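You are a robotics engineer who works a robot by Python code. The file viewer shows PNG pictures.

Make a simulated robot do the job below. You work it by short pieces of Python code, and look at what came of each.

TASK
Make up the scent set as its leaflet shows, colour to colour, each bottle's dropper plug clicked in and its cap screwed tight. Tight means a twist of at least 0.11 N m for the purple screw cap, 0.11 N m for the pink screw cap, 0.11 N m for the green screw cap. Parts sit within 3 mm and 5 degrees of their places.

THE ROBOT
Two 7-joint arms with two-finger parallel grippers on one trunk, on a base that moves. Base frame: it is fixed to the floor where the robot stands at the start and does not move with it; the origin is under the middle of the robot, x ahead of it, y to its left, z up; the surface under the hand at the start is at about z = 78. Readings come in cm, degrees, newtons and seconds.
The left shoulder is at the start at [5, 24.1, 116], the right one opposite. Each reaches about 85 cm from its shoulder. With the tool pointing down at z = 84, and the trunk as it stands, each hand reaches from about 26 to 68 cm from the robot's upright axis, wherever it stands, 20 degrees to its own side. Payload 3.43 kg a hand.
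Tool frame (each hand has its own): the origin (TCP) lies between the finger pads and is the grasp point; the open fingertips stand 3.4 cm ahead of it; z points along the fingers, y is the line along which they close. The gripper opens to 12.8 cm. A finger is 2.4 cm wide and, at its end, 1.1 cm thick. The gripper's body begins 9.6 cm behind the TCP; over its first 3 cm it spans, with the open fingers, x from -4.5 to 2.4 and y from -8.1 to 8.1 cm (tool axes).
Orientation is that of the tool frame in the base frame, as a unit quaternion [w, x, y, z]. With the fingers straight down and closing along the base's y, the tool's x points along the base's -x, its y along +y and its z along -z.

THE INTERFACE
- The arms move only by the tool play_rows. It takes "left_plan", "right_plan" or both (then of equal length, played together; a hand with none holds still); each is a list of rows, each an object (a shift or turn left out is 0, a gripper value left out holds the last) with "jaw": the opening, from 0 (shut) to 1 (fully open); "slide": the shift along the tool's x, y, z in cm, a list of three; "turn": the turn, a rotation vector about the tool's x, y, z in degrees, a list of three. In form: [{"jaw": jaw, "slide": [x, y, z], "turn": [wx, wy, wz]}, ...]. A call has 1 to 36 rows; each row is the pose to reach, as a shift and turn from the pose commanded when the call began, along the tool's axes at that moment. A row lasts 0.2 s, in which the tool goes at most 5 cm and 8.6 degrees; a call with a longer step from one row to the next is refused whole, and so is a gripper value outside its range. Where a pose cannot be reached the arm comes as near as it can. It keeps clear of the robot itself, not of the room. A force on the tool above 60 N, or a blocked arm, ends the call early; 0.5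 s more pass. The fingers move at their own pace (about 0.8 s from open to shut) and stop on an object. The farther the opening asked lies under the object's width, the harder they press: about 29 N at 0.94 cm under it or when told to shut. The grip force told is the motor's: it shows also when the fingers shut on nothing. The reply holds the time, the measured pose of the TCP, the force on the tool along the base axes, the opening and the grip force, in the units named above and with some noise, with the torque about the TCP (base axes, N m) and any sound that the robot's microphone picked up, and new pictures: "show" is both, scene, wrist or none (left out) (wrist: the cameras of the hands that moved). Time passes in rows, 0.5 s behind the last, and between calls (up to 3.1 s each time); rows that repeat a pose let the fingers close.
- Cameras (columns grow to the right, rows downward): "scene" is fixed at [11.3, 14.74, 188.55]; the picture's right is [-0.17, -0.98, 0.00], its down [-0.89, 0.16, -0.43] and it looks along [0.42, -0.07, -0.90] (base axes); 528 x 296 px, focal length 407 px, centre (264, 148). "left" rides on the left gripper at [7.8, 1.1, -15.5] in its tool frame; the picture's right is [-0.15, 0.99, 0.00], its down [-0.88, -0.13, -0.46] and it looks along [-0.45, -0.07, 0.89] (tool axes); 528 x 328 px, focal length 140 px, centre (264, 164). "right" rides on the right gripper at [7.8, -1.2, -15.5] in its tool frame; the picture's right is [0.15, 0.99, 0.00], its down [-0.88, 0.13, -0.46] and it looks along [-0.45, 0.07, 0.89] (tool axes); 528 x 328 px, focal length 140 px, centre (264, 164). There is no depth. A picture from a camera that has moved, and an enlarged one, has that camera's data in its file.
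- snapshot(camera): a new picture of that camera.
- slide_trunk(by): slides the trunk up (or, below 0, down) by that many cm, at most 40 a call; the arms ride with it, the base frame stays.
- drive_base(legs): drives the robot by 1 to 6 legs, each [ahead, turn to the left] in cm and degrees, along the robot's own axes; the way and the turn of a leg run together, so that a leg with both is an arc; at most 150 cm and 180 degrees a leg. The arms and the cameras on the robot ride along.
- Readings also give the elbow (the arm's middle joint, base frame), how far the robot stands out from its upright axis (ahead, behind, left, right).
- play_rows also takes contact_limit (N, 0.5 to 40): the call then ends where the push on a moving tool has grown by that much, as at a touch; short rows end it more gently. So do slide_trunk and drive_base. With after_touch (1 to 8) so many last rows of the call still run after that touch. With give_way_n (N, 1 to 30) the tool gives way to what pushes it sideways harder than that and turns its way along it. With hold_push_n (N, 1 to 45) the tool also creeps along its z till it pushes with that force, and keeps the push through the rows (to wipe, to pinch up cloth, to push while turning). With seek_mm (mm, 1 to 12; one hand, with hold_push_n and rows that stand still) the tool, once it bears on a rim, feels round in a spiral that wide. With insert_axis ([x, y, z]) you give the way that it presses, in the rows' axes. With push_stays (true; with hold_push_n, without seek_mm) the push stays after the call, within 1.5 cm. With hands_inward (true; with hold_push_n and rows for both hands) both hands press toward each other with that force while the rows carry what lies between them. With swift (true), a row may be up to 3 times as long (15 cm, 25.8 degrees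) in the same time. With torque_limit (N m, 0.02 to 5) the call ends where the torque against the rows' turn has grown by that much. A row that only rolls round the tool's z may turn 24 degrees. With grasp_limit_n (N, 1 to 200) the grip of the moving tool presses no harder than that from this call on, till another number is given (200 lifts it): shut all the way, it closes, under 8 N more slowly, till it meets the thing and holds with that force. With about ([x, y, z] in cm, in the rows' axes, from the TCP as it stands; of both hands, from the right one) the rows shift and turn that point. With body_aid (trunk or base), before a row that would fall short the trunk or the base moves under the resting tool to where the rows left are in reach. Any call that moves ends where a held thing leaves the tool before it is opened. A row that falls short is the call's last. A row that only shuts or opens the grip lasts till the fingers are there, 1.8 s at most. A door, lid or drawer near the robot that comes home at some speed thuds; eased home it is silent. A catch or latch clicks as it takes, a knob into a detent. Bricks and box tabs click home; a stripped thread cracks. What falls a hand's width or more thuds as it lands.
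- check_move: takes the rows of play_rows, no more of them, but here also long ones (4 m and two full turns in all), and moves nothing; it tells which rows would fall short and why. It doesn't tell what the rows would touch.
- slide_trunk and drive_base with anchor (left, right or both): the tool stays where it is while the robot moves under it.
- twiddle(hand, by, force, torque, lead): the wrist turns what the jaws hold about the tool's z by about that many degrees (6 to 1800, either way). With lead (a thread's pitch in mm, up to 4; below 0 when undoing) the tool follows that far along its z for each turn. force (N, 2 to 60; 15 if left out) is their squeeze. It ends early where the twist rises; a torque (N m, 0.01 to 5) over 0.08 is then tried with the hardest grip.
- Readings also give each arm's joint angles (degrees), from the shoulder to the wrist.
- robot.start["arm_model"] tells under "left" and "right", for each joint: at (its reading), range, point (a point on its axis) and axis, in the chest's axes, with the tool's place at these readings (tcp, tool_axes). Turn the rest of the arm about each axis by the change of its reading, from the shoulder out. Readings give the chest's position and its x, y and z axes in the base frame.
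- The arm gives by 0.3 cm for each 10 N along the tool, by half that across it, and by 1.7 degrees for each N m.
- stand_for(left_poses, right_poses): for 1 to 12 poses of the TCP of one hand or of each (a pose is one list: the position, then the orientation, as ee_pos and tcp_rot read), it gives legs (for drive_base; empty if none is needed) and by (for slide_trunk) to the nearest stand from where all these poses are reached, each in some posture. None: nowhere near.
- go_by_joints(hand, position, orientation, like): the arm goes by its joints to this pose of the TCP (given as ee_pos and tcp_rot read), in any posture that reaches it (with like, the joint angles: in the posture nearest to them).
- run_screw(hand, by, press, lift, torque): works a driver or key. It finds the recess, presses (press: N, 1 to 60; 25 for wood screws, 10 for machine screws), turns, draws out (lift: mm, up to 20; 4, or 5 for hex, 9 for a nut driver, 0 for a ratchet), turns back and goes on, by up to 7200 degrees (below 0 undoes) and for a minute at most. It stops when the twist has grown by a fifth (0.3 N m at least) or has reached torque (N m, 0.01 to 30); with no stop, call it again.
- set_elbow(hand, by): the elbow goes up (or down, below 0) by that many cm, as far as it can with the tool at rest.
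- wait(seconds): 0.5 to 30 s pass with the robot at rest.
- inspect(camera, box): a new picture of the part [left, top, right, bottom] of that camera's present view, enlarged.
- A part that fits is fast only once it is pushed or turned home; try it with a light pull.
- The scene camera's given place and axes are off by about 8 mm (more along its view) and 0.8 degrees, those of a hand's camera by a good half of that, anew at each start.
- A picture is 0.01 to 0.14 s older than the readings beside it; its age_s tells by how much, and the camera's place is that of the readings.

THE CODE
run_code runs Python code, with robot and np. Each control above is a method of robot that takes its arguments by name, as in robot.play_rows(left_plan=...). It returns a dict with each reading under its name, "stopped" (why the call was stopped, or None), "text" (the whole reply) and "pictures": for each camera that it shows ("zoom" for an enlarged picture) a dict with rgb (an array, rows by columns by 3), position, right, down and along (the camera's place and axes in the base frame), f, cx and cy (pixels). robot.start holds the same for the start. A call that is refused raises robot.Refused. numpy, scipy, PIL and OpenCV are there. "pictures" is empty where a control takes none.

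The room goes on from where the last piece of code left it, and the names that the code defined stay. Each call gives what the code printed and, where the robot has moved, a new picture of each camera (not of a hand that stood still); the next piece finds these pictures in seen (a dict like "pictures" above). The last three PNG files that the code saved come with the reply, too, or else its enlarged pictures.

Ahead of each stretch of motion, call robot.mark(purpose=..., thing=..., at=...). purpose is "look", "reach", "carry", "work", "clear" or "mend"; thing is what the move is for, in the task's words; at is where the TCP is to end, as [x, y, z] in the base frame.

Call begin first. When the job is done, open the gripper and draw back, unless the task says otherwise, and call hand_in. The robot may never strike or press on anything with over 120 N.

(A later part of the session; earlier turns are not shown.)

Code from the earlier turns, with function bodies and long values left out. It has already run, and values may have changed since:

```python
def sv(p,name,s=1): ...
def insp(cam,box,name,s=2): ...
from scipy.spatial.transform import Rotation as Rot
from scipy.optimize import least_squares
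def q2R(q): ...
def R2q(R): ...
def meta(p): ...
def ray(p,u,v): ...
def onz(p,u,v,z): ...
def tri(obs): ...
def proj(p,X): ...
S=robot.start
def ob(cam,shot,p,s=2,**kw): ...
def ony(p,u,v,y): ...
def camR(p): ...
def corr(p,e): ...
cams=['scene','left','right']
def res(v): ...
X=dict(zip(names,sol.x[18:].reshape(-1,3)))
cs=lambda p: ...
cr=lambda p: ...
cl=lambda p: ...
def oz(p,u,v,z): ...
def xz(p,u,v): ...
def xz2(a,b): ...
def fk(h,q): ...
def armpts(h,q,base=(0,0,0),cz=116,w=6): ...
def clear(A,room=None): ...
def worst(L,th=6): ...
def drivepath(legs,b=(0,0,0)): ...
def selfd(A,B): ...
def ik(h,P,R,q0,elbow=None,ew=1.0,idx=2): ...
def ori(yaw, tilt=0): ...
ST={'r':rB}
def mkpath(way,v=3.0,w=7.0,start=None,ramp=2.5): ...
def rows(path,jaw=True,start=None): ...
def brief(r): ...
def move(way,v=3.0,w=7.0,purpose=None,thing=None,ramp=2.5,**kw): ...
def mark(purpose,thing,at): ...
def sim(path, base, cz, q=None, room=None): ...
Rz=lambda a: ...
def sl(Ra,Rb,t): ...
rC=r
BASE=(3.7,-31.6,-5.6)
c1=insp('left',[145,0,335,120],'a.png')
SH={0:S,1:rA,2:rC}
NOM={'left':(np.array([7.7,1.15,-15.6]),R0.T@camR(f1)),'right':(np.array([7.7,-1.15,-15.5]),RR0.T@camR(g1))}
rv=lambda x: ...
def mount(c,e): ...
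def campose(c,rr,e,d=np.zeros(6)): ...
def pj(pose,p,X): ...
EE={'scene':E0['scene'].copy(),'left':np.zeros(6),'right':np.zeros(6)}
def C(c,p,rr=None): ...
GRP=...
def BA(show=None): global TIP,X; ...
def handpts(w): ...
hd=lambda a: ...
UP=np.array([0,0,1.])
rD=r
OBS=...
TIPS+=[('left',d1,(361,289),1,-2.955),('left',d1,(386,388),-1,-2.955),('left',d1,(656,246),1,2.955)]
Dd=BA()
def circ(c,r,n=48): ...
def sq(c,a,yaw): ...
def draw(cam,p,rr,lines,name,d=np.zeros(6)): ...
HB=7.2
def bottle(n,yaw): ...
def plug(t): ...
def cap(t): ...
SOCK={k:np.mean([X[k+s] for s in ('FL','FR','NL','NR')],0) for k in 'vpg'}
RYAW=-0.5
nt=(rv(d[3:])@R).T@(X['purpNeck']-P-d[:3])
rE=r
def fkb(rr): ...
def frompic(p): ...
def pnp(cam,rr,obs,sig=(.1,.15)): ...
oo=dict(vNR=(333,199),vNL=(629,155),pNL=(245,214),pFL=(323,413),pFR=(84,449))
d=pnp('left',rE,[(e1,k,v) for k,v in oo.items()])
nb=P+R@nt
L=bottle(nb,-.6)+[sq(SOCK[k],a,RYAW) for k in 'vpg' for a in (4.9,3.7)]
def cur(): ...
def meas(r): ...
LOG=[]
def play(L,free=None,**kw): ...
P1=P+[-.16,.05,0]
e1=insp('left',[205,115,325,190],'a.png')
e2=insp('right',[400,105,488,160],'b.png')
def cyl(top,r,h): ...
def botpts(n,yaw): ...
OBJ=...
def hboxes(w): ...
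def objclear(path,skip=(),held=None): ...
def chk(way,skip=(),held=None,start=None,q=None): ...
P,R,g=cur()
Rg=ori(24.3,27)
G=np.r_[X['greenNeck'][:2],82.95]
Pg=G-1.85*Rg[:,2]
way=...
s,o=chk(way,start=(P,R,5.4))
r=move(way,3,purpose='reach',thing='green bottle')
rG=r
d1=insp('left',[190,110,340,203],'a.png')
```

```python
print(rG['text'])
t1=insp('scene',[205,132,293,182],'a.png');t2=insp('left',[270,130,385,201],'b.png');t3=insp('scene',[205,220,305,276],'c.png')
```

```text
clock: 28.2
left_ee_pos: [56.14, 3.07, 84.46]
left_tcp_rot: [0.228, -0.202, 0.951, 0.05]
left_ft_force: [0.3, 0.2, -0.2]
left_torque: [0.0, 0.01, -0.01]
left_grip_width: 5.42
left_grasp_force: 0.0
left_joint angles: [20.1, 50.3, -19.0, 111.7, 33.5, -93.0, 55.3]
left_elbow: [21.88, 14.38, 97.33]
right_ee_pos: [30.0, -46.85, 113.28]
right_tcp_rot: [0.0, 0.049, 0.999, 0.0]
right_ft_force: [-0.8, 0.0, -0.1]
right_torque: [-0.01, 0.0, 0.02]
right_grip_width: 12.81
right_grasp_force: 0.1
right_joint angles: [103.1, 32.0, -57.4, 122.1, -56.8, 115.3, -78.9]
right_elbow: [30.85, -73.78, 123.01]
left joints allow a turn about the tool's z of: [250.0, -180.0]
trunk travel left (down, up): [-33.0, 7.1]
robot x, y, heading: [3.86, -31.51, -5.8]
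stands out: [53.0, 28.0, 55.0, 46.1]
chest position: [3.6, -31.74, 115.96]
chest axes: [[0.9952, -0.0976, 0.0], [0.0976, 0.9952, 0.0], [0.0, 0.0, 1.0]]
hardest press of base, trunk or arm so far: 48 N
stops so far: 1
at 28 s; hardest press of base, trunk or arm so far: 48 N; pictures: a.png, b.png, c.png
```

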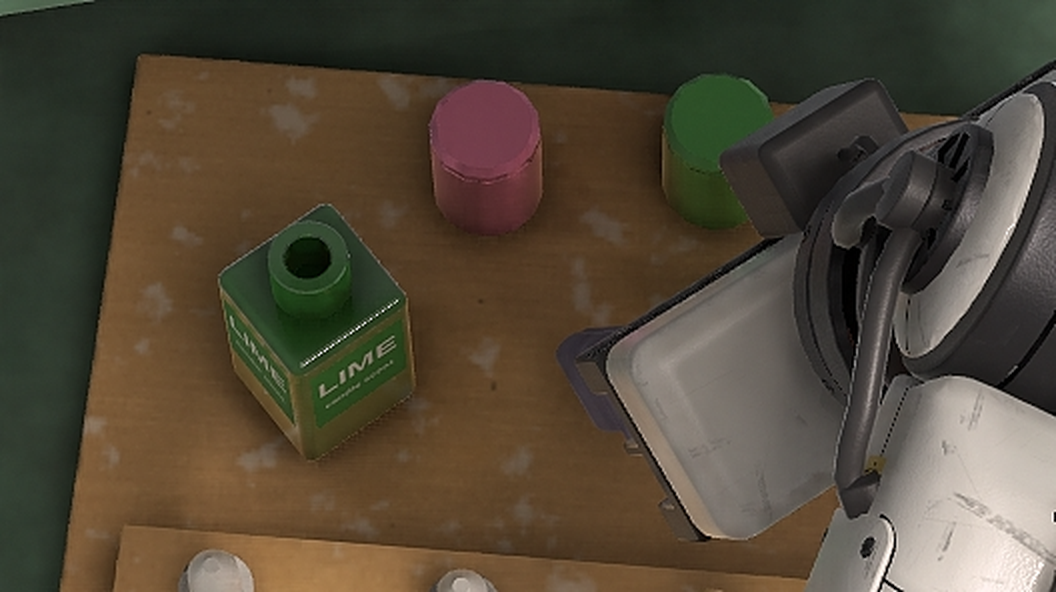

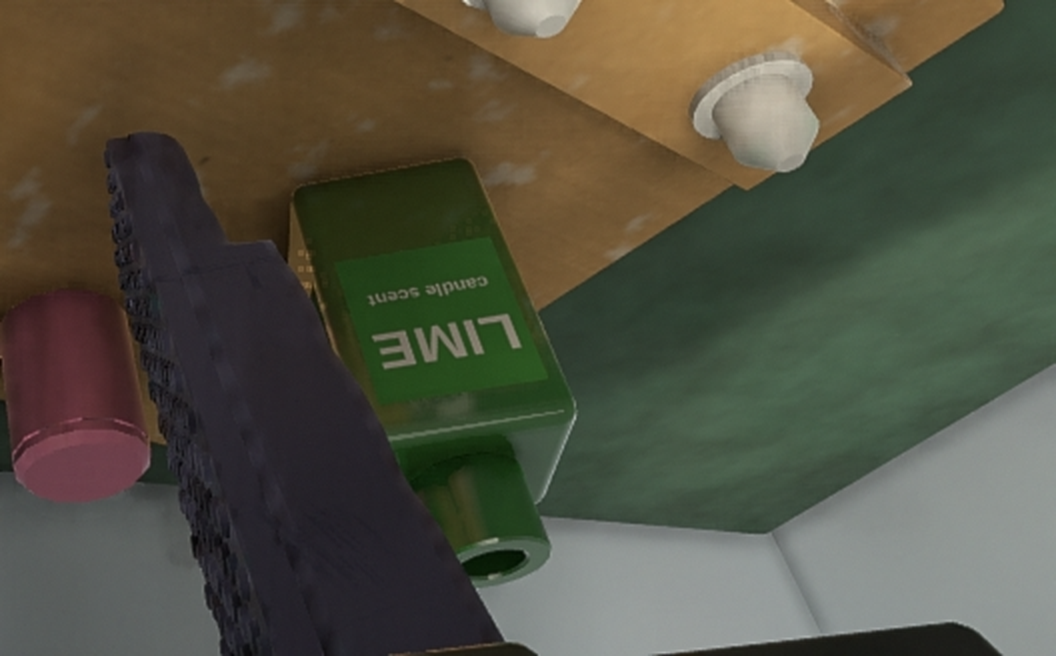

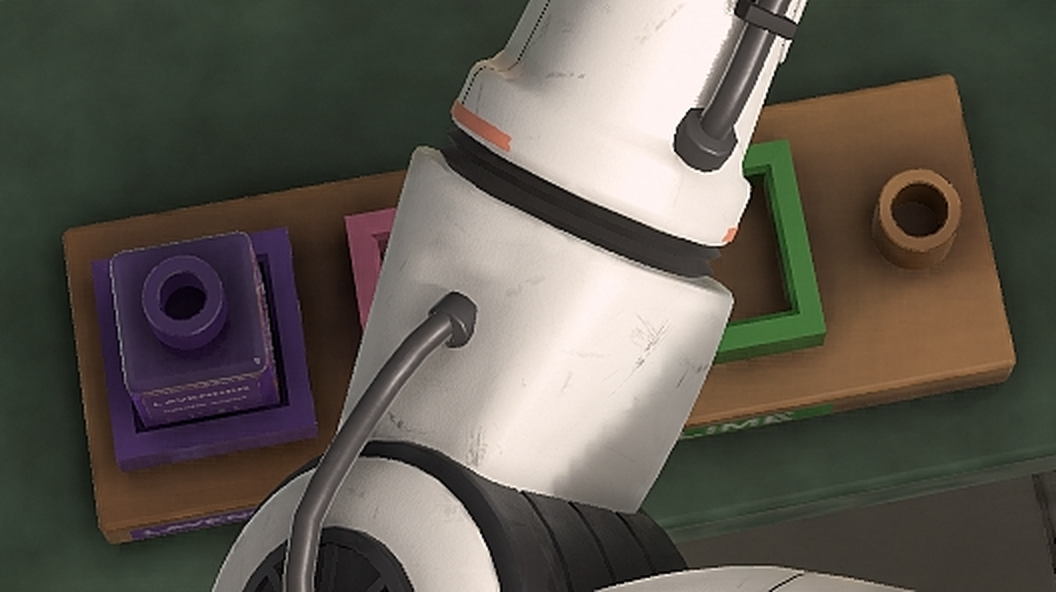

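```python
SH[5]=rG
oo=[(t2,'plug1',(790,163)),(t2,'plug2',(549,25)),(t2,'sNL',(912,83)),(t2,'sFL',(748,189)),(t2,'capP',(81,466)),(d1,'pinkNeck',(153,338))]
for p,k,v in oo: ob('left',5,p,**{k:v})
d=pnp('left',rG,oo);Pm,Rm=meas(rG);print(Pm+d[:3],ST['est'][0]);ST['est']=(Pm+d[:3],rv(d[3:])@Rm)
gn=oz(C('scene',t1),308,257,86.06)
c=np.array([oz(C('scene',t1),*x,84.3) for x in [(328,202),(408,299),(301,375),(217,276)]]); e=np.roll(c,-1,0)-c
print(gn,c.mean(0),np.degrees(np.arctan2(e[:,1],e[:,0]))%90)
a,b=oz(C('left',t2),305,184,79),oz(C('left',t2),458,158,79);print(np.degrees(np.arctan2(*(b-a)[[1,0]]))%90)
L=bottle(gn,26)
draw('left',t2,rG,L,'a.png',d);draw('scene',t1,S,L,'b.png')
```

```text
pnp [ 0.048  0.074  0.013 -0.128 -0.173 -0.21 ] [-0.1 -0.5  1.2 -0.1 -0.1  0.2 -2.8  0.1  0.6  0.8 -0.1 -0.1  0.5  0.7  0.1 -0.9 -1.2 -1.4]
[56.188  3.144 84.473] [56.263  3.019 84.529]
[58.618 13.11  86.06 ] [58.622 13.093 84.3  ] [27.306 27.969 28.597 26.613]
26.402101184792485
at 28 s; hardest press of base, trunk or arm so far: 48 N; pictures: a.png, b.png
```

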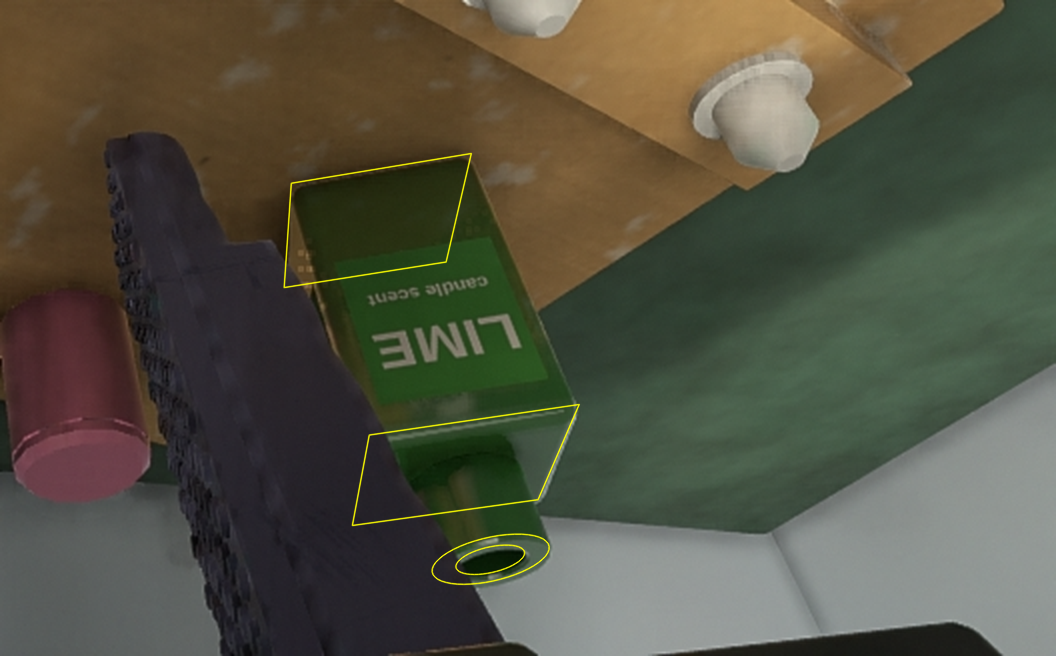

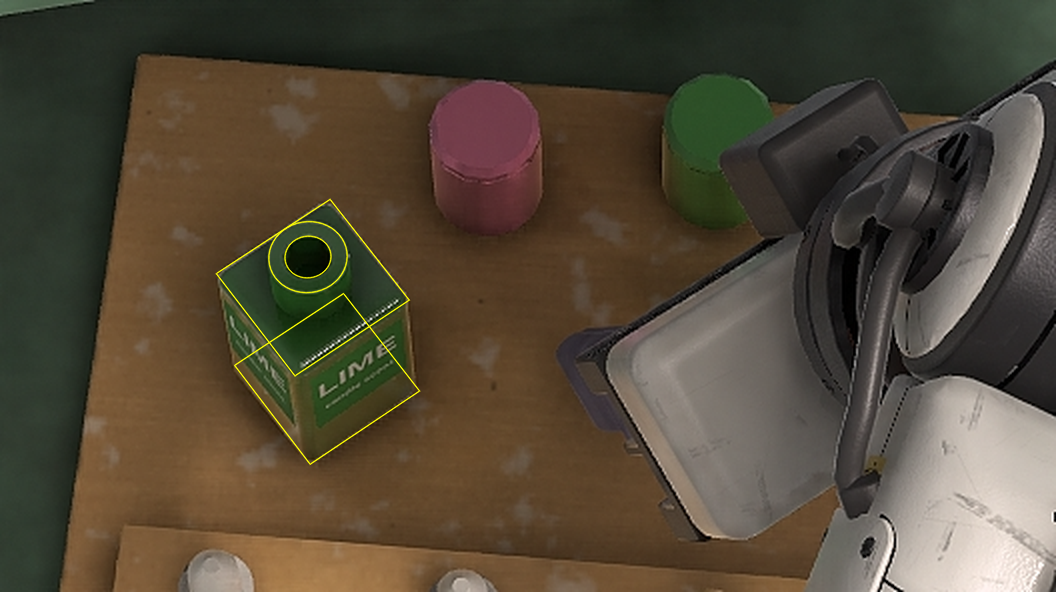

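```python
GN=np.array([58.63,13.1,86.06]);OBJ['G']=botpts(GN,27)
P,R,g=cur()
Rg=ori(27,27);G=np.r_[GN[:2],82.95];Pg=G-1.85*Rg[:,2];lf=hd(117)
way=[(P+1.5*lf+1.7*UP,R),(Pg-5.3*hd(27)-1.5*lf+2.6*UP,Rg),(Pg-4.3*hd(27)+2.4*UP,Rg),(Pg,Rg)]
s,o=chk(way)
assert s[0].get('shelf',9)>1.8 and min(o.values())>.6
r=move(way,2.5,purpose='reach',thing='green bottle');rH=r
d1=insp('left',[190,105,350,204],'a.png');d5=insp('right',[365,160,453,215],'b.png')
```

```text
({'shelf': 5.1, 'table': 3.0, 'stick': 4.3}, np.float64(0.0), array([ 16.069,  56.39 , -10.331, 101.043,  39.497, -84.662,  46.511]), array([20.222, 16.751, 99.771])) {'G': 0.4, 'P': 1.2, 'plug1': 1.2, 'plug2': 2.0, 'capP': 1.0, 'capG': 1.4}
Traceback (most recent call last):
  File "code41", line 7, in <module>
    assert s[0].get('shelf',9)>1.8 and min(o.values())>.6
           ^^^^^^^^^^^^^^^^^^^^^^^^^^^^^^^^^^^^^^^^^^^^^^
AssertionError
at 28 s; hardest press of base, trunk or arm so far: 48 N; pictures: none, as the robot has not moved
```

```python
way=[(P+1.5*lf+1.9*UP-.2*hd(27),R),(Pg-6.0*hd(27)-2*lf+2.8*UP,Rg),(Pg-5.2*hd(27)+2.8*UP,Rg),(Pg,Rg)]
s,o=chk(way)
assert s[0].get('shelf',9)>1.8 and min(o.values())>.6
r=move(way,2.5,purpose='reach',thing='green bottle');rH=r
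d1=insp('left',[190,105,350,204],'a.png');d5=insp('right',[365,160,453,215],'b.png')
```

```text
({'shelf': 5.1, 'table': 3.0, 'stick': 4.3}, np.float64(0.0), array([ 15.964,  56.063,  -9.959, 101.043,  39.25 , -84.88 ,  46.246]), array([20.223, 16.658, 99.63 ])) {'G': 0.2, 'P': 1.2, 'plug1': 1.1, 'plug2': 2.2, 'capP': 1.0, 'capG': 1.4}
Traceback (most recent call last):
  File "code42", line 4, in <module>
    assert s[0].get('shelf',9)>1.8 and min(o.values())>.6
           ^^^^^^^^^^^^^^^^^^^^^^^^^^^^^^^^^^^^^^^^^^^^^^
AssertionError
at 28 s; hardest press of base, trunk or arm so far: 48 N; pictures: none, as the robot has not moved
```

```python
def mkpath(way,v=3.0,w=7.0,start=None,ramp=2.5,blend=2.5):
    P,R,g=start or cur()
    Ps=[P];Rs=[R];Gs=[g]
    for x in way:
        Ps.append(np.array(x[0],float));Rs.append(Rs[-1] if len(x)<2 or x[1] is None else x[1]);Gs.append(Gs[-1] if len(x)<3 or x[2] is None else x[2])
    Y=np.c_[np.array(Ps),np.array([Rot.from_matrix(R.T@x).as_rotvec() for x in Rs]),Gs]
    ln=np.linalg.norm(np.diff(Y[:,:3],axis=0),axis=1)
    dt=np.array([max(ln[i]/v,np.degrees(Rot.from_matrix(Rs[i].T@Rs[i+1]).magnitude())/w,0.3) for i in range(len(way))])
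    T=np.r_[0,np.cumsum(dt)];fr=np.minimum(.45,blend/np.maximum(ln,1e-6))
    lin=lambda t:np.array([np.interp(t,T,Y[:,j]) for j in range(7)])
    def F(t):
        for i in range(1,len(T)-1):
            a,b=T[i]-fr[i-1]*dt[i-1],T[i]+fr[i]*dt[i]
            if a<t<b:
                us=np.linspace(0,1,50);u=np.interp(t,(1-us)**2*a+2*us*(1-us)*T[i]+us**2*b,us)
                return (1-u)**2*lin(a)+2*u*(1-u)*Y[i]+u*u*lin(b)
        return lin(t)
    n=max(1,int(np.ceil(T[-1]+ramp-0.5)))
    while True:
        k=np.arange(n)+.5;sp=np.minimum(1,np.minimum(k,n-k)/ramp);t=np.cumsum(sp);t=t/t[-1]*T[-1]
        out=[(y[:3],R@Rot.from_rotvec(y[3:6]).as_matrix(),float(y[6])) for y in map(F,t)]
        pr=[(P,R,g)]+out
        if all(np.linalg.norm(b[0]-a[0])<4.9 and np.degrees(Rot.from_matrix(a[1].T@b[1]).magnitude())<8.4 for a,b in zip(pr,pr[1:])): return out
        n+=1
def chk(way,skip=(),held=None,start=None,q=None):
    path=mkpath(way,1.0,3,start=start,ramp=1);s=sim(path[::2]+path[-1:],BASE,116,q);o=objclear(path,skip,held);print(s,o);return s,o
way=[(P+1.5*lf+2.2*UP-.2*hd(27),R),(Pg-5.6*hd(27)+2.9*UP,Rg),(Pg,Rg)]
s,o=chk(way)
assert s[0].get('shelf',9)>1.8 and min(o.values())>.6
r=move(way,2.5,purpose='reach',thing='green bottle');rH=r
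d1=insp('left',[190,105,350,204],'a.png');d5=insp('right',[365,160,453,215],'b.png')
```

```text
({'shelf': 5.1, 'table': 3.0, 'stick': 4.3}, np.float64(0.0), array([ 16.117,  56.534, -10.496, 101.043,  39.606, -84.567,  46.628]), array([20.222, 16.792, 99.834])) {'G': 1.1, 'P': 1.3, 'plug1': 1.2, 'plug2': 2.0, 'capP': 1.0, 'capG': 1.4}
clock: 30.4 | ee_pos: [58.0, 12.56, 84.76] | ft_force: [-0.1, 0.3, -0.2] | torque: [0.02, -0.01, 0.04] | grip_width: 5.42 | grasp_force: 0.0 | joint angles: [17.0, 56.5, -11.0, 100.7, 39.6, -84.8, 46.7] | elbow: [20.48, 16.6, 99.73] | left joints allow a turn about the tool's z of: [230.0, -200.0] | cz 115.96
   yaw 27.1 z axis [ 0.406  0.208 -0.89 ]
   est [57.912 12.678 84.64 ]
at 30 s; hardest press of base, trunk or arm so far: 48 N; pictures: scene, left, a.png, b.png
```

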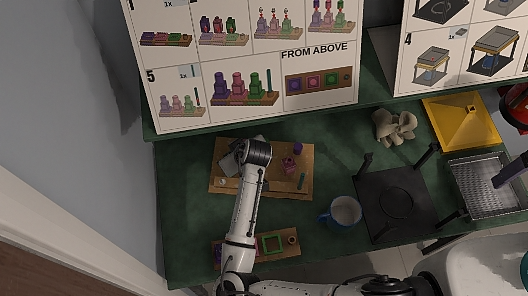

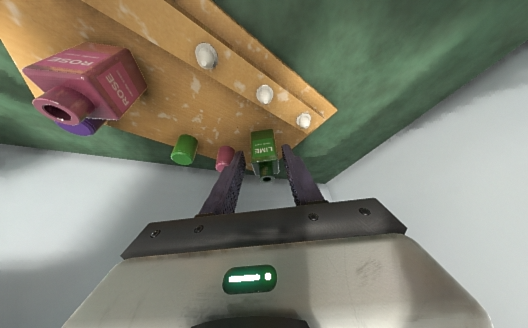

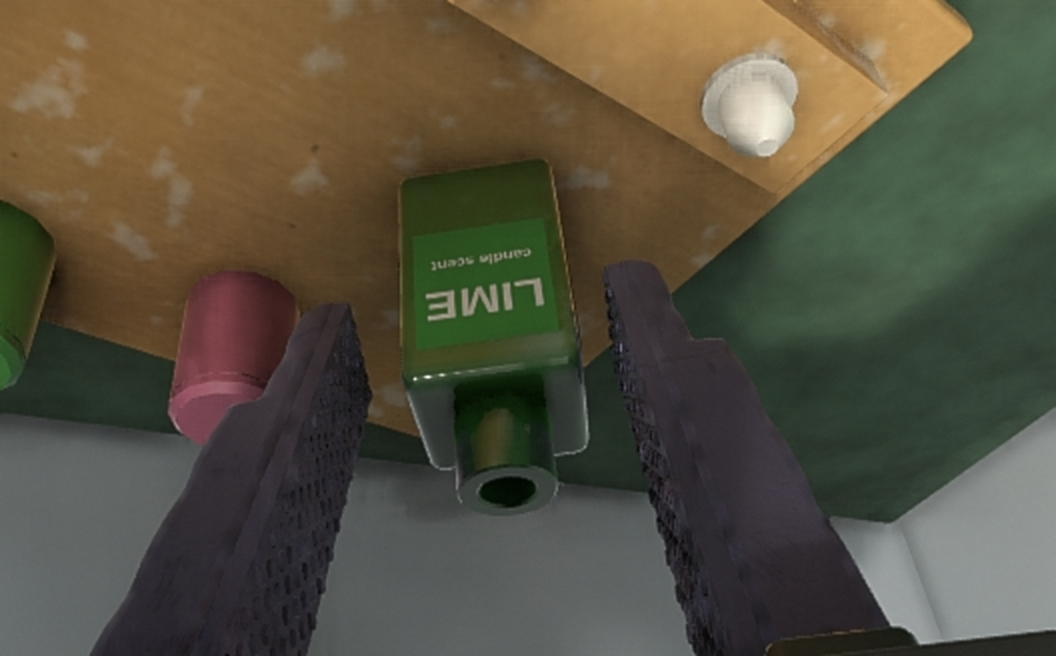

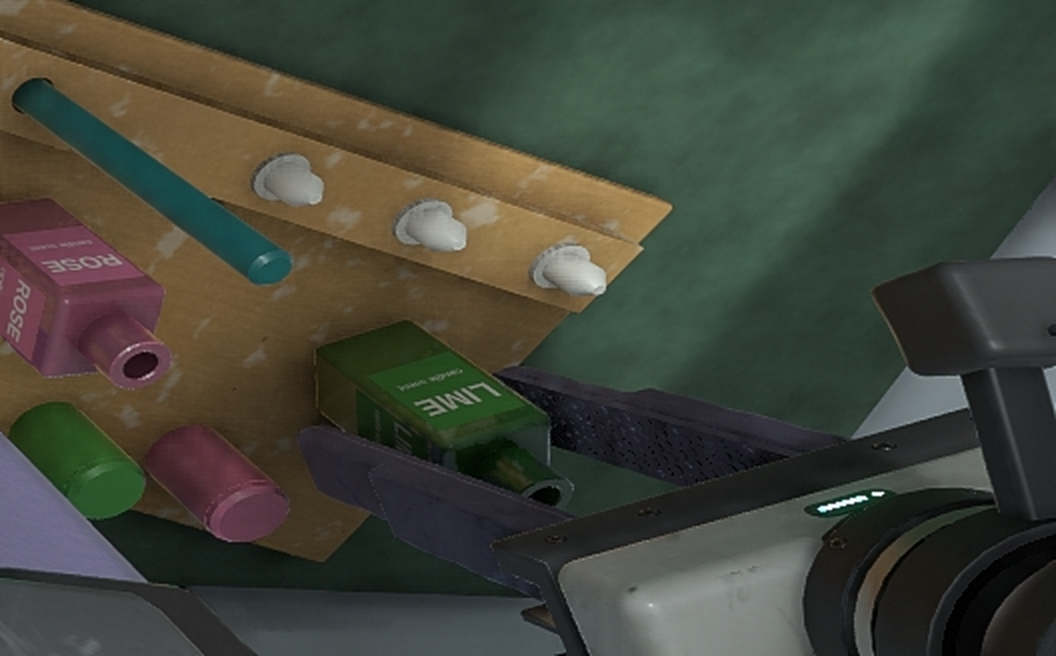

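```python
def CL(p):
    P,R,_=cur();m,M=mount('left',EE['left']);q=dict(meta(p));q['position']=P+R@m;q['right'],q['down'],q['along']=(R@M).T;return q
def fix(obs,sig=(.07,.12),key=None):
    P,R,_=cur();rr={'left_ee_pos':P,'left_tcp_rot':R2q(R)};d=pnp('left',rr,obs,sig)
    if key is not None:
        SH[key]=rr
        for p,k,v in obs: ob('left',key,p,**{k:v})
    ST['est']=(P+d[:3],rv(d[3:])@R)
def estr(): P,R,_=cur();return {'left_ee_pos':P,'left_tcp_rot':R2q(R)}
fix([(d1,'plug1',(767,148)),(d1,'sNL',(889,94)),(d1,'sFL',(774,193))],key=6)
P,R,g=cur();n=oz(CL(d1),507,490,86.06);nt=R.T@(n-P);print(n,nt)
mark('reach','green bottle',P+R[:,1]*nt[1])
r=play([{'slide':[0,float(nt[1]),0],'jaw':4.2/12.8},{'slide':[0,float(nt[1]),0],'jaw':2.4/12.8}])
nt[1]=0
if 2.9<r['left_grip_width']<3.5:
    P,R,g=cur();held=(OBJ['G']-P)@R;Rp=ori(RYAW-90,27);Ph=SOCK['g']+(0.6+HB)*UP-Rp@nt
    way=[(P+[-.3,0,3.9],R),((P+Ph)/2+[0,0,2.8],sl(R,Rp,.4)),(Ph+[1.5,0,.7],Rp),(Ph,Rp)]
    s,o=chk(way,('G',),held)
    assert s[0].get('shelf',9)>1.5 and s[0].get('handle',9)>3 and min(o.values())>.6
    r=move(way,3,7.8,purpose='carry',thing='green bottle')
    e1=insp('left',[205,95,335,185],'a.png');e2=insp('right',[385,105,473,160],'b.png');e3=insp('scene',[228,220,316,270],'c.png')
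```

```text
pnp [ 0.066 -0.161 -0.018 -0.012 -0.027 -0.028] [ 0.2 -0.8  0.   0.4 -1.   0.3  0.9 -2.3 -0.3 -0.1 -0.2 -0.2]
[58.693 13.127 86.06 ] [-1.468  0.218 -0.865]
clock: 31.7 | ee_pos: [57.94, 12.69, 84.67] | ft_force: [0.2, -0.3, 0.7] | torque: [0.0, 0.02, 0.01] | grip_width: 3.31 | grasp_force: 26.0 | joint angles: [16.4, 56.9, -10.6, 101.0, 39.9, -84.6, 46.7] | elbow: [19.81, 16.64, 99.73] | left joints allow a turn about the tool's z of: [230.0, -200.0] | cz 115.96
   yaw 27.1 z axis [ 0.404  0.208 -0.891]
   est [57.88  12.711 84.623]
({'handle': 4.7, 'shelf': 2.6, 'table': 3.5, 'rack': 2.8, 'tube': 4.3}, np.float64(0.0), array([ -36.281,   52.179,   48.139,  118.515,   93.247, -104.172,  -78.543]), array([  4.082,  18.116, 100.835])) {'held-plug1': 2.8, 'held-plug2': 1.5, 'capP': 2.1}
clock: 35.9 | ee_pos: [32.88, 6.92, 88.27] | ft_force: [0.5, -0.6, -1.8] | torque: [0.02, -0.01, 0.02] | grip_width: 3.31 | grasp_force: 25.8 | joint angles: [-39.0, 54.0, 49.3, 118.5, 94.8, -102.1, -77.9] | elbow: [3.85, 18.6, 101.67] | left joints allow a turn about the tool's z of: [90.0, -250.0] | cz 115.92
   yaw -90.1 z axis [-0.004 -0.453 -0.892]
   est [32.871  7.023 88.232]
at 36 s; hardest press of base, trunk or arm so far: 48 N; pictures: scene, left, a.png, b.png, c.png
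```

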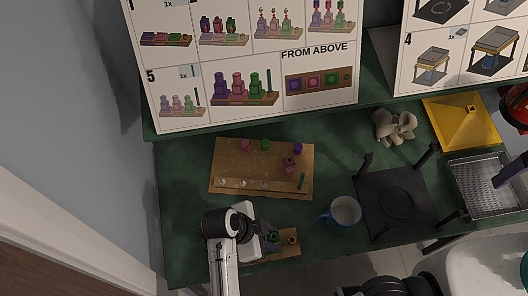

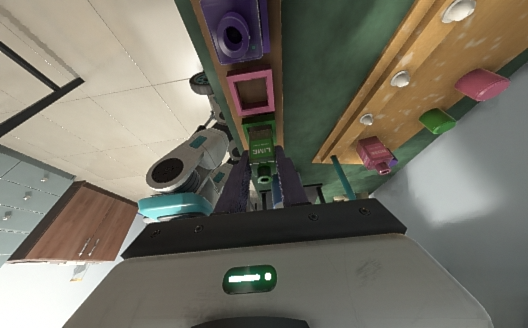

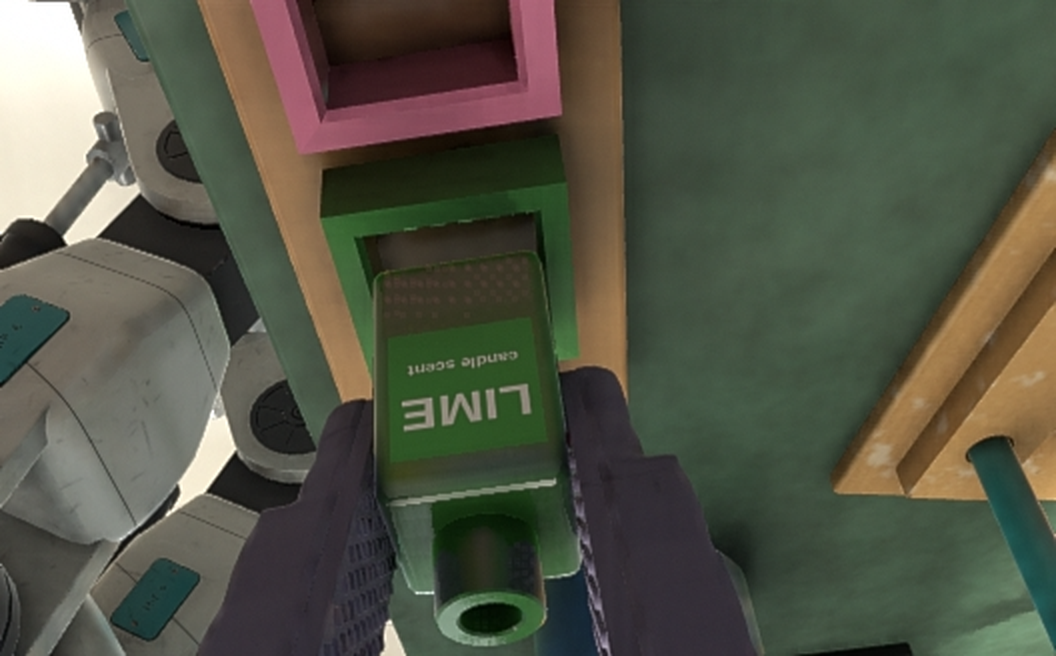

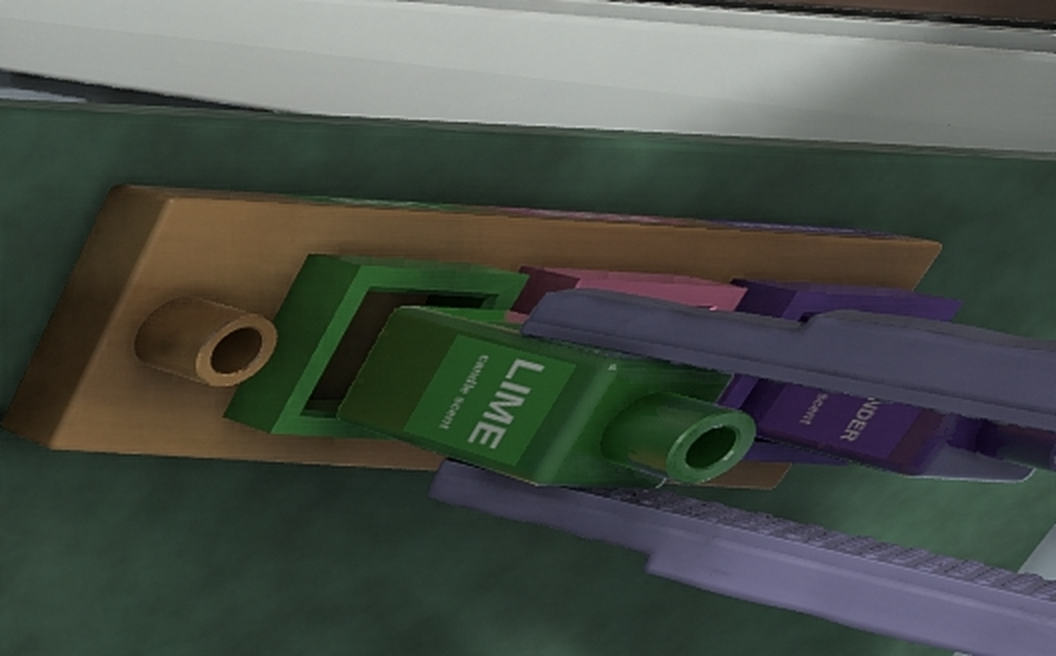

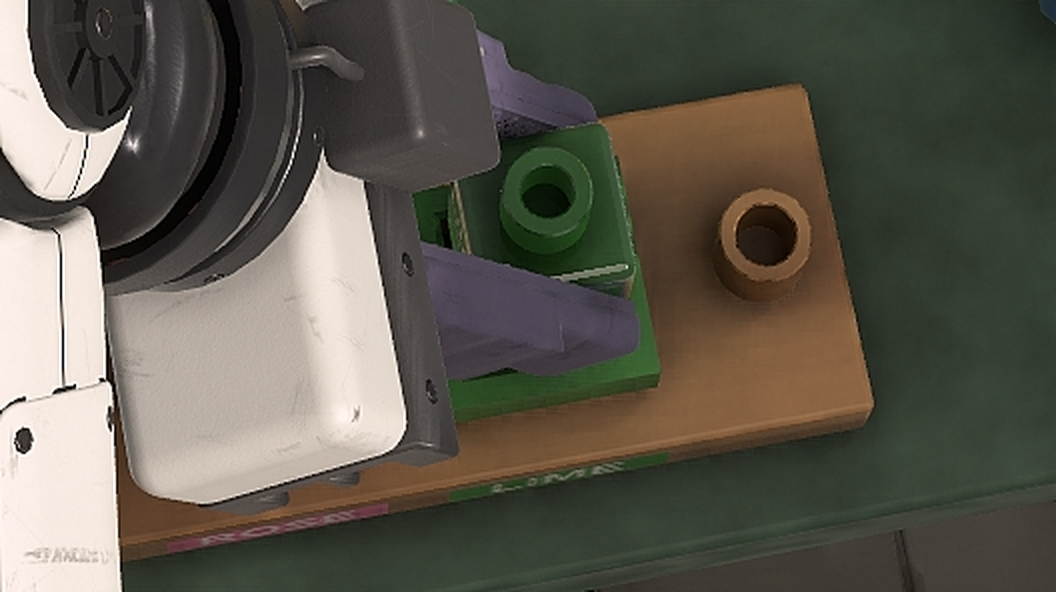

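```python
rI=r
e4=insp('left',[170,0,370,125],'a.png');e5=insp('left',[345,60,465,180],'b.png');e6=insp('left',[410,0,528,110],'c.png')
```

```text
at 36 s; hardest press of base, trunk or arm so far: 48 N; pictures: a.png, b.png, c.png
```

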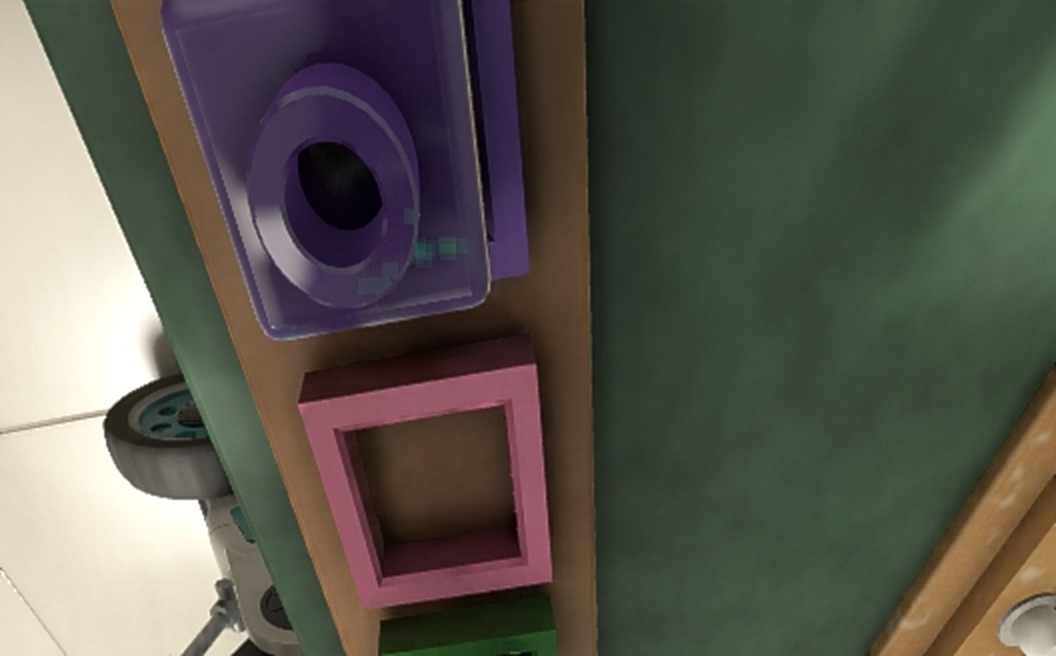

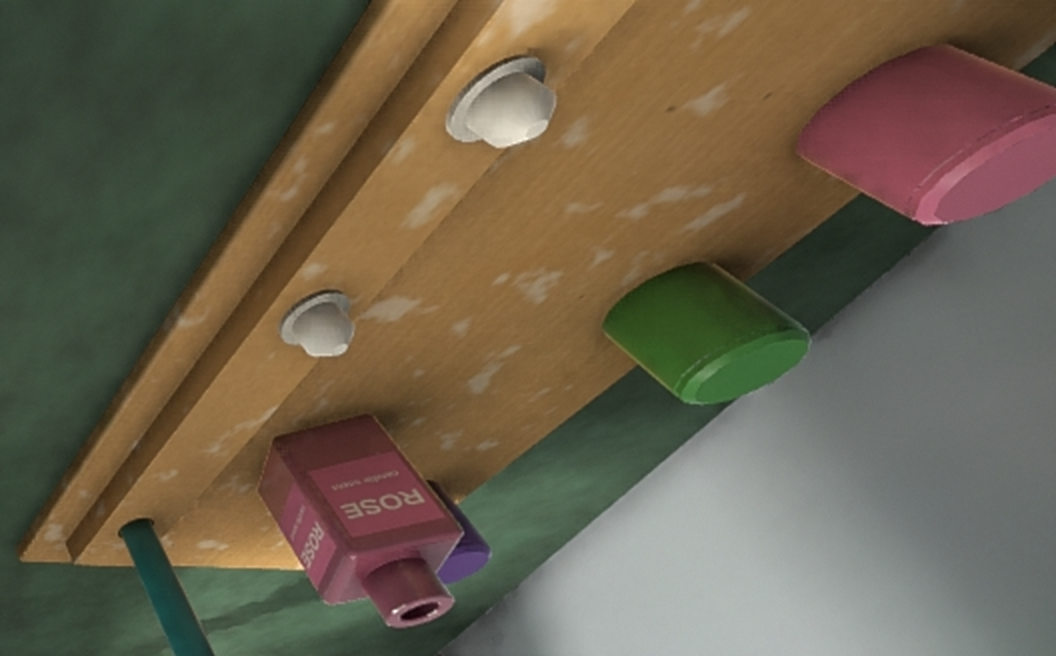

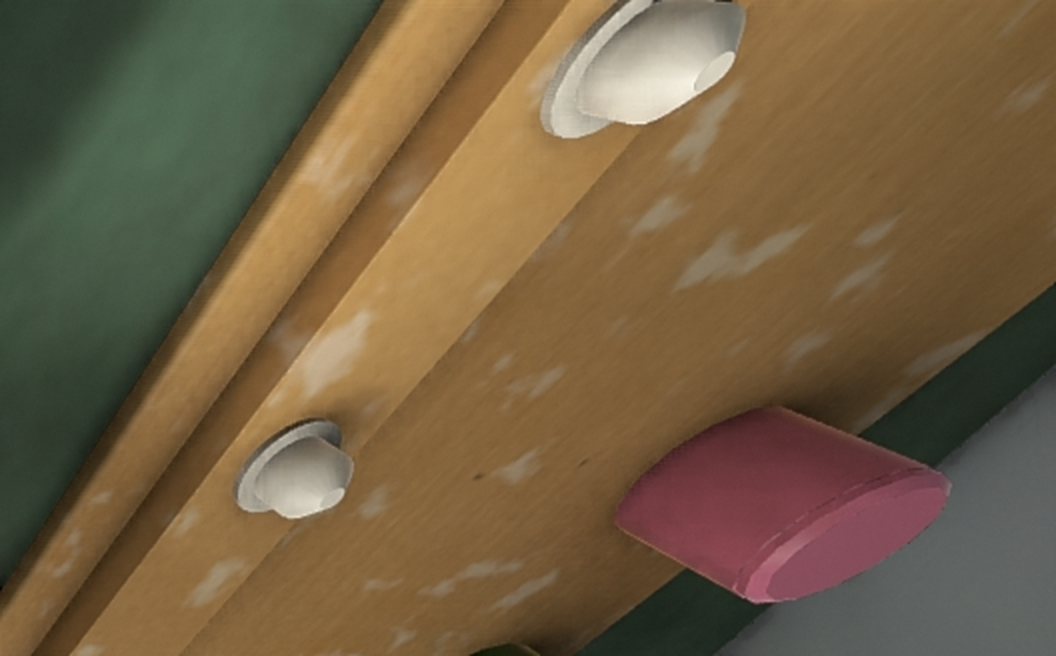

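```python
SH[7]=estr()
ob('left',7,e1,pNR=(300,154),pFR=(562,115),gNL=(320,220),gFL=(567,181),gFR=(578,358),gHover=(490,619))
ob('left',7,e4,pNL=(298,404),pFL=(536,363),vFR=(529,273),nV=(334,205))
ob('left',7,e5,plug3=(340,349),pinkNeck=(420,611),capG=(749,372),sNR=(76,564))
ob('left',7,e6,plug1=(714,71),plug2=(332,498),capP=(855,542))
ob('scene',0,e3,gHover=(548,192));ob('right',2,e2,gHover=(712,448));ob('scene',0,t3,nV=(182,295))
# rounded corners are poor marks; the scene camera's first plug marks are replaced
OBS=[o for o in OBS if o[3][0] not in 'br' and o[3]!='stickBot' and not (o[0]=='right' and o[1]==2 and o[3].startswith('plug'))]
import inspect as _i
def BA(show=None):
    global X,TIP
    names=[n for n in sorted(set(o[3] for o in OBS)) if len(set(o[:2] for o in OBS if o[3]==n))>1]
    X0=np.array([tri([(C(x[0],x[2],SH[x[1]]),x[4],x[5]) for x in OBS if x[3]==n])[0] for n in names])
    shots=sorted(set(o[:2] for o in OBS));ns=len(shots);O=[o for o in OBS if o[3] in names]
    si=np.array([shots.index(o[:2]) for o in O]);ni=np.array([names.index(o[3]) for o in O]);K=np.array([[o[2]['f'],o[2]['cx'],o[2]['cy']] for o in O]);UV=np.array([o[4:6] for o in O])+.25
    def res(v):
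        E=dict(zip(cams,v[:18].reshape(3,6)));tp=v[18:21];Dd=v[21:21+6*ns].reshape(-1,6);XX=v[21+6*ns:].reshape(-1,3);X=dict(zip(names,XX))
        cp=[campose(k[0],SH[k[1]],E[k[0]],d) for k,d in zip(shots,Dd)]
        d=np.einsum('ni,nij->nj',XX[ni]-np.array([c[0] for c in cp])[si],np.array([c[1] for c in cp])[si])
        r=list(((K[:,1:]+K[:,:1]*d[:,:2]/d[:,2:]-UV)/.5).ravel())
        mm={c:mount(c,E[c]) for c in cams[1:]}
        for c,p,uv,sx,y in TIPS: r+=list((pj(mm[c],p,[tp[0]*sx,y+np.sign(y)*tp[1],tp[2]])-np.array(uv)/2-.25)/1.5)
        r+=list((tp-[1.15,0,3.35])/[.1,.06,.06])
        for c in cams:
            k=1 if c=='scene' else .6
            r+=list(E[c][:3]/(k*.8))+list(E[c][3:]/(k*.7))
        r+=list((Dd/[.08,.08,.08,.14,.14,.14]).ravel())
        for grp in GRP:
            z=np.array([X[n][2] for n in grp if n in X])
            if len(z): r+=list((z-z.mean())/0.015)
        return np.array(r)
    sol=least_squares(res,np.r_[np.concatenate([EE[c] for c in cams]),1.15,0,3.35,np.zeros(6*ns),X0.ravel()],loss='soft_l1',max_nfev=40)
    EE.update(zip(cams,sol.x[:18].reshape(3,6)));X=dict(zip(names,sol.x[21+6*ns:].reshape(-1,3)));TIP=sol.x[18:21]
    sd=np.sqrt(np.diag(np.linalg.inv(sol.jac.T@sol.jac)))
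    print(EE,'sd left',sd[6:12],'tip',TIP,'rms',np.sqrt(np.mean(sol.fun**2)))
    rr=sol.fun[:2*len(O)].reshape(-1,2)
    print('big',[(o[0],o[1],o[3],x.round(1)) for o,x in zip(O,rr) if np.linalg.norm(x)>2.5]);print('tips',sol.fun[2*len(O):2*len(O)+2*len(TIPS)].round(1))
    for n,s in zip(names,sd[21+6*ns:].reshape(-1,3)):
        if show is None or n in show: print(n,X[n],s.round(2))
    return dict(zip(shots,sol.x[21:21+6*ns].reshape(-1,6)))
Dd=BA();print(Dd)
SOCK={k:np.mean([X[k+s] for s in ('FL','FR','NL','NR')],0) for k in 'vpg'};print(SOCK)
d=Dd[('left',7)];P,R,g=cur();ST['est']=(P+d[:3],rv(d[3:])@R);P,R,g=cur()
print('neck',P+R@nt,X['gHover'],X['gHover']-HB*UP-SOCK['g'])
L=bottle(X['gHover'],-.5)+[sq(SOCK[k],a,RYAW) for k in 'vpg' for a in (4.9,3.7)]
draw('left',e1,estr(),L,'a.png');draw('right',e2,rC,L,'b.png',Dd[('right',2)])
```

```text
{'scene': array([ 0.508,  0.06 , -0.591, -0.022,  1.108,  0.321]), 'left': array([ 0.245,  0.177,  0.124,  0.43 , -0.112,  0.106]), 'right': array([-0.25 , -0.028, -0.406,  0.198, -0.045,  0.163])} sd left [0.05  0.045 0.086 0.12  0.114 0.084] tip [1.159 0.065 3.331] rms 0.7718895848997644
big [('scene', 0, 'tube', array([0.9, 3. ])), ('left', 0, 'gFL', array([0.3, 3.1])), ('right', 0, 'gFL', array([-2.5, -0.5])), ('left', 2, 'gFL', array([ 3. , -1.6])), ('left', 2, 'purpNeck', array([3.3, 0.1]))]
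tips [ 0.5  0.8 -1.  -0.5  0.4 -0.9 -0.2  0.4  0.9 -0.1 -0.   1.  -0.4  0.5 -0.1 -0.2 -0.1 -0.3 -0.4 -0.6  0.1 -0.1  0.2 -0.3 -0.2 -0.1  0.1 -0. ]
capG [62.248  2.478 82.204] [0.08 0.06 0.08]
capP [63.112  8.274 82.192] [0.08 0.06 0.08]
capV [59.181 -6.757 82.199] [0.08 0.07 0.08]
gFL [35.259  8.691 81.858] [0.06 0.05 0.08]
gFR [35.207  3.796 81.862] [0.06 0.05 0.08]
gHover [32.908  6.166 89.875] [0.06 0.05 0.08]
gNL [30.351  8.715 81.861] [0.06 0.05 0.08]
gNR [30.329  3.83  81.848] [0.06 0.05 0.08]
greenNeck [57.078  3.333 86.069] [0.07 0.06 0.07]
nV [32.894 19.048 87.591] [0.06 0.06 0.12]
pFL [35.312 15.053 81.865] [0.06 0.05 0.08]
pFR [35.267 10.157 81.86 ] [0.06 0.05 0.08]
pNL [30.422 15.082 81.854] [0.06 0.05 0.08]
pNR [30.373 10.188 81.845] [0.06 0.05 0.08]
pinkNeck [53.708 -2.67  86.086] [0.07 0.05 0.07]
plug1 [53.068 16.576 81.584] [0.07 0.06 0.07]
plug2 [51.496 10.812 81.575] [0.06 0.05 0.07]
plug3 [49.921  5.06  81.582] [0.06 0.05 0.07]
purpNeck [59.074 14.804 86.088] [0.08 0.06 0.07]
sFL [55.124 18.57  79.959] [0.07 0.06 0.08]
sFR [48.069 -7.306 79.942] [0.07 0.06 0.08]
sNL [52.288 19.355 79.941] [0.07 0.06 0.08]
sNR [45.204 -6.526 79.938] [0.07 0.06 0.08]
stickTop [47.279 -4.565 90.091] [0.06 0.05 0.08]
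tube [32.704  0.962 82.425] [0.06 0.05 0.08]
vFL [35.381 21.405 81.856] [0.07 0.06 0.08]
vFR [35.332 16.507 81.853] [0.06 0.05 0.08]
vNL [30.494 21.457 81.852] [0.07 0.06 0.08]
vNR [30.431 16.545 81.841] [0.06 0.06 0.08]
{('left', 0): array([ 0.03 ,  0.102,  0.048,  0.033,  0.176, -0.107]), ('left', 1): array([ 0.002,  0.122,  0.014,  0.073, -0.026,  0.161]), ('left', 2): array([-0.056,  0.002, -0.044,  0.047, -0.042,  0.023]), ('left', 3): array([-0.172, -0.083, -0.046,  0.053,  0.033, -0.037]), ('left', 4): array([-0.002, -0.119, -0.054,  0.019,  0.023,  0.012]), ('left', 5): array([-0.003,  0.092,  0.036, -0.04 , -0.172, -0.159]), ('left', 6): array([ 0.028, -0.113, -0.033, -0.002, -0.03 , -0.007]), ('left', 7): array([ 0.048, -0.009,  0.09 ,  0.032,  0.404,  0.117]), ('right', 0): array([ 0.011,  0.096, -0.035, -0.073,  0.021, -0.165]), ('right', 2): array([ 0.019, -0.068,  0.037,  0.085, -0.001,  0.089]), ('scene', 0): array([ 0.,  0., -0., -0., -0.,  0.])}
{'v': array([32.909, 18.978, 81.85 ]), 'p': array([32.844, 12.62 , 81.856]), 'g': array([32.787,  6.258, 81.857])}
neck [32.928  6.097 89.757] [32.908  6.166 89.875] [ 0.121 -0.092  0.818]
at 36 s; hardest press of base, trunk or arm so far: 48 N; pictures: a.png, b.png
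```

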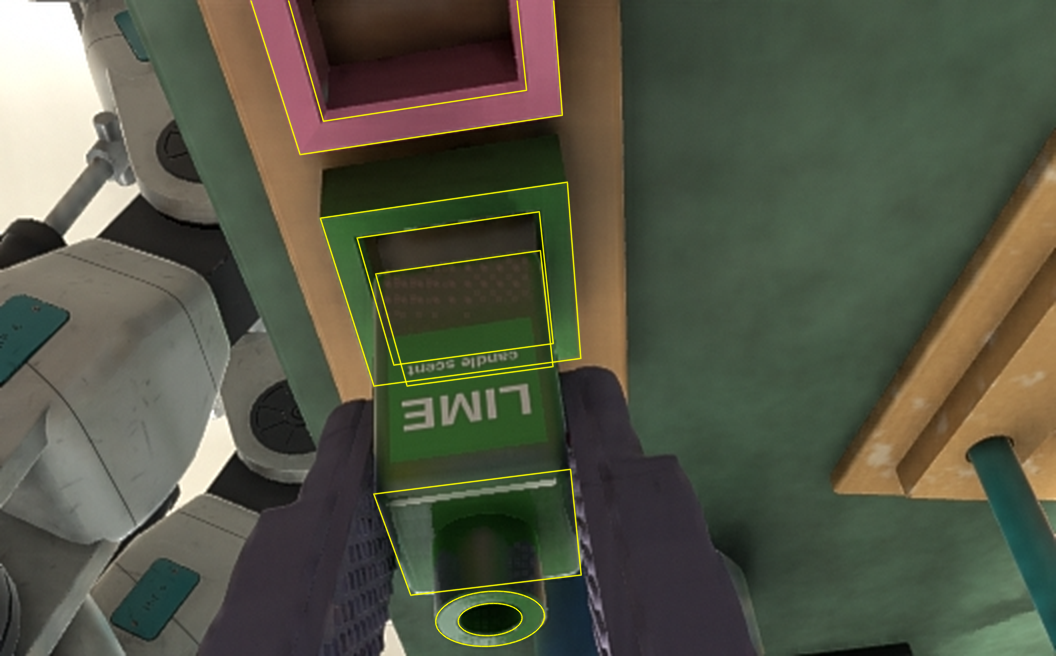

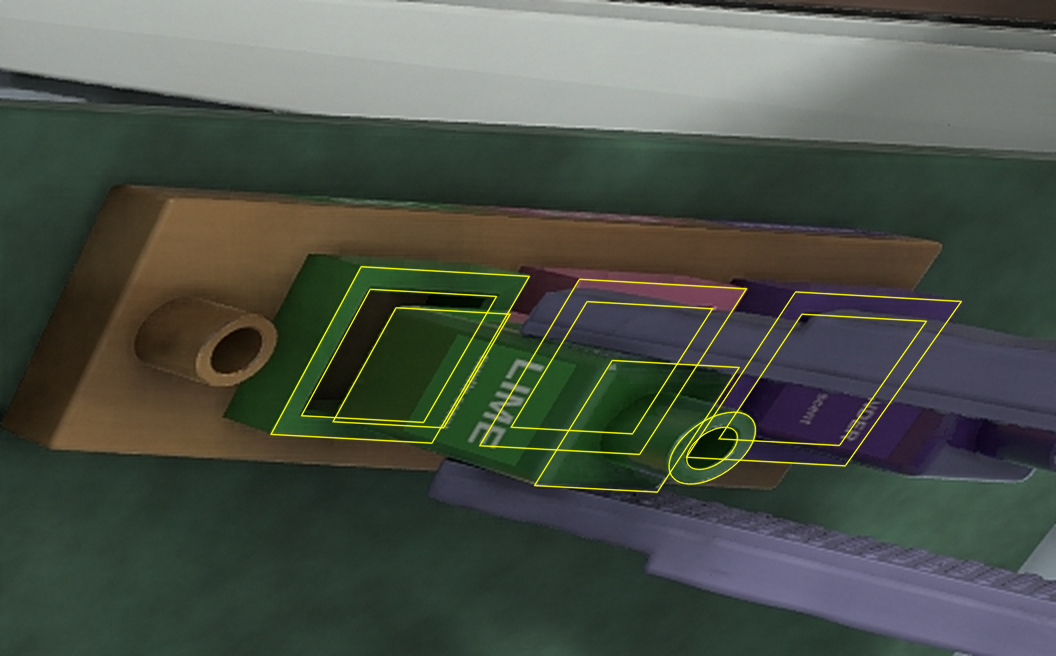

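```python
P,R,g=cur();P1=P+[-.09,.07,0]
r=move([(P1-.35*UP,R),(P1-2.75*UP,R)],v=.45,ramp=1.5,purpose='carry',thing='green bottle',contact_limit=5)
print('drop',P-cur()[0])
e1=insp('left',[205,105,335,190],'a.png');t1=insp('scene',[240,132,328,182],'b.png')
```

```text
clock: 38.0 | ee_pos: [32.82, 7.13, 86.19] | ft_force: [-0.4, 1.4, 1.1] | torque: [-0.04, -0.01, -0.01] | grip_width: 3.31 | grasp_force: 26.4 | joint angles: [-39.4, 52.5, 46.3, 117.5, 92.1, -99.7, -80.4] | elbow: [3.41, 17.63, 101.42] | left joints allow a turn about the tool's z of: [90.0, -250.0] | stopped in row 8 (left hand): the force on the tool changed by as much as was asked; the commanded pose now lies on the row's line, as far along as the tool got | cz 115.91
   yaw -90.0 z axis [-0.001 -0.452 -0.892]
   est [32.786  7.061 86.093]
drop [ 0.132 -0.047  2.229]
at 38 s; hardest press of base, trunk or arm so far: 48 N; pictures: scene, left, a.png, b.png
```

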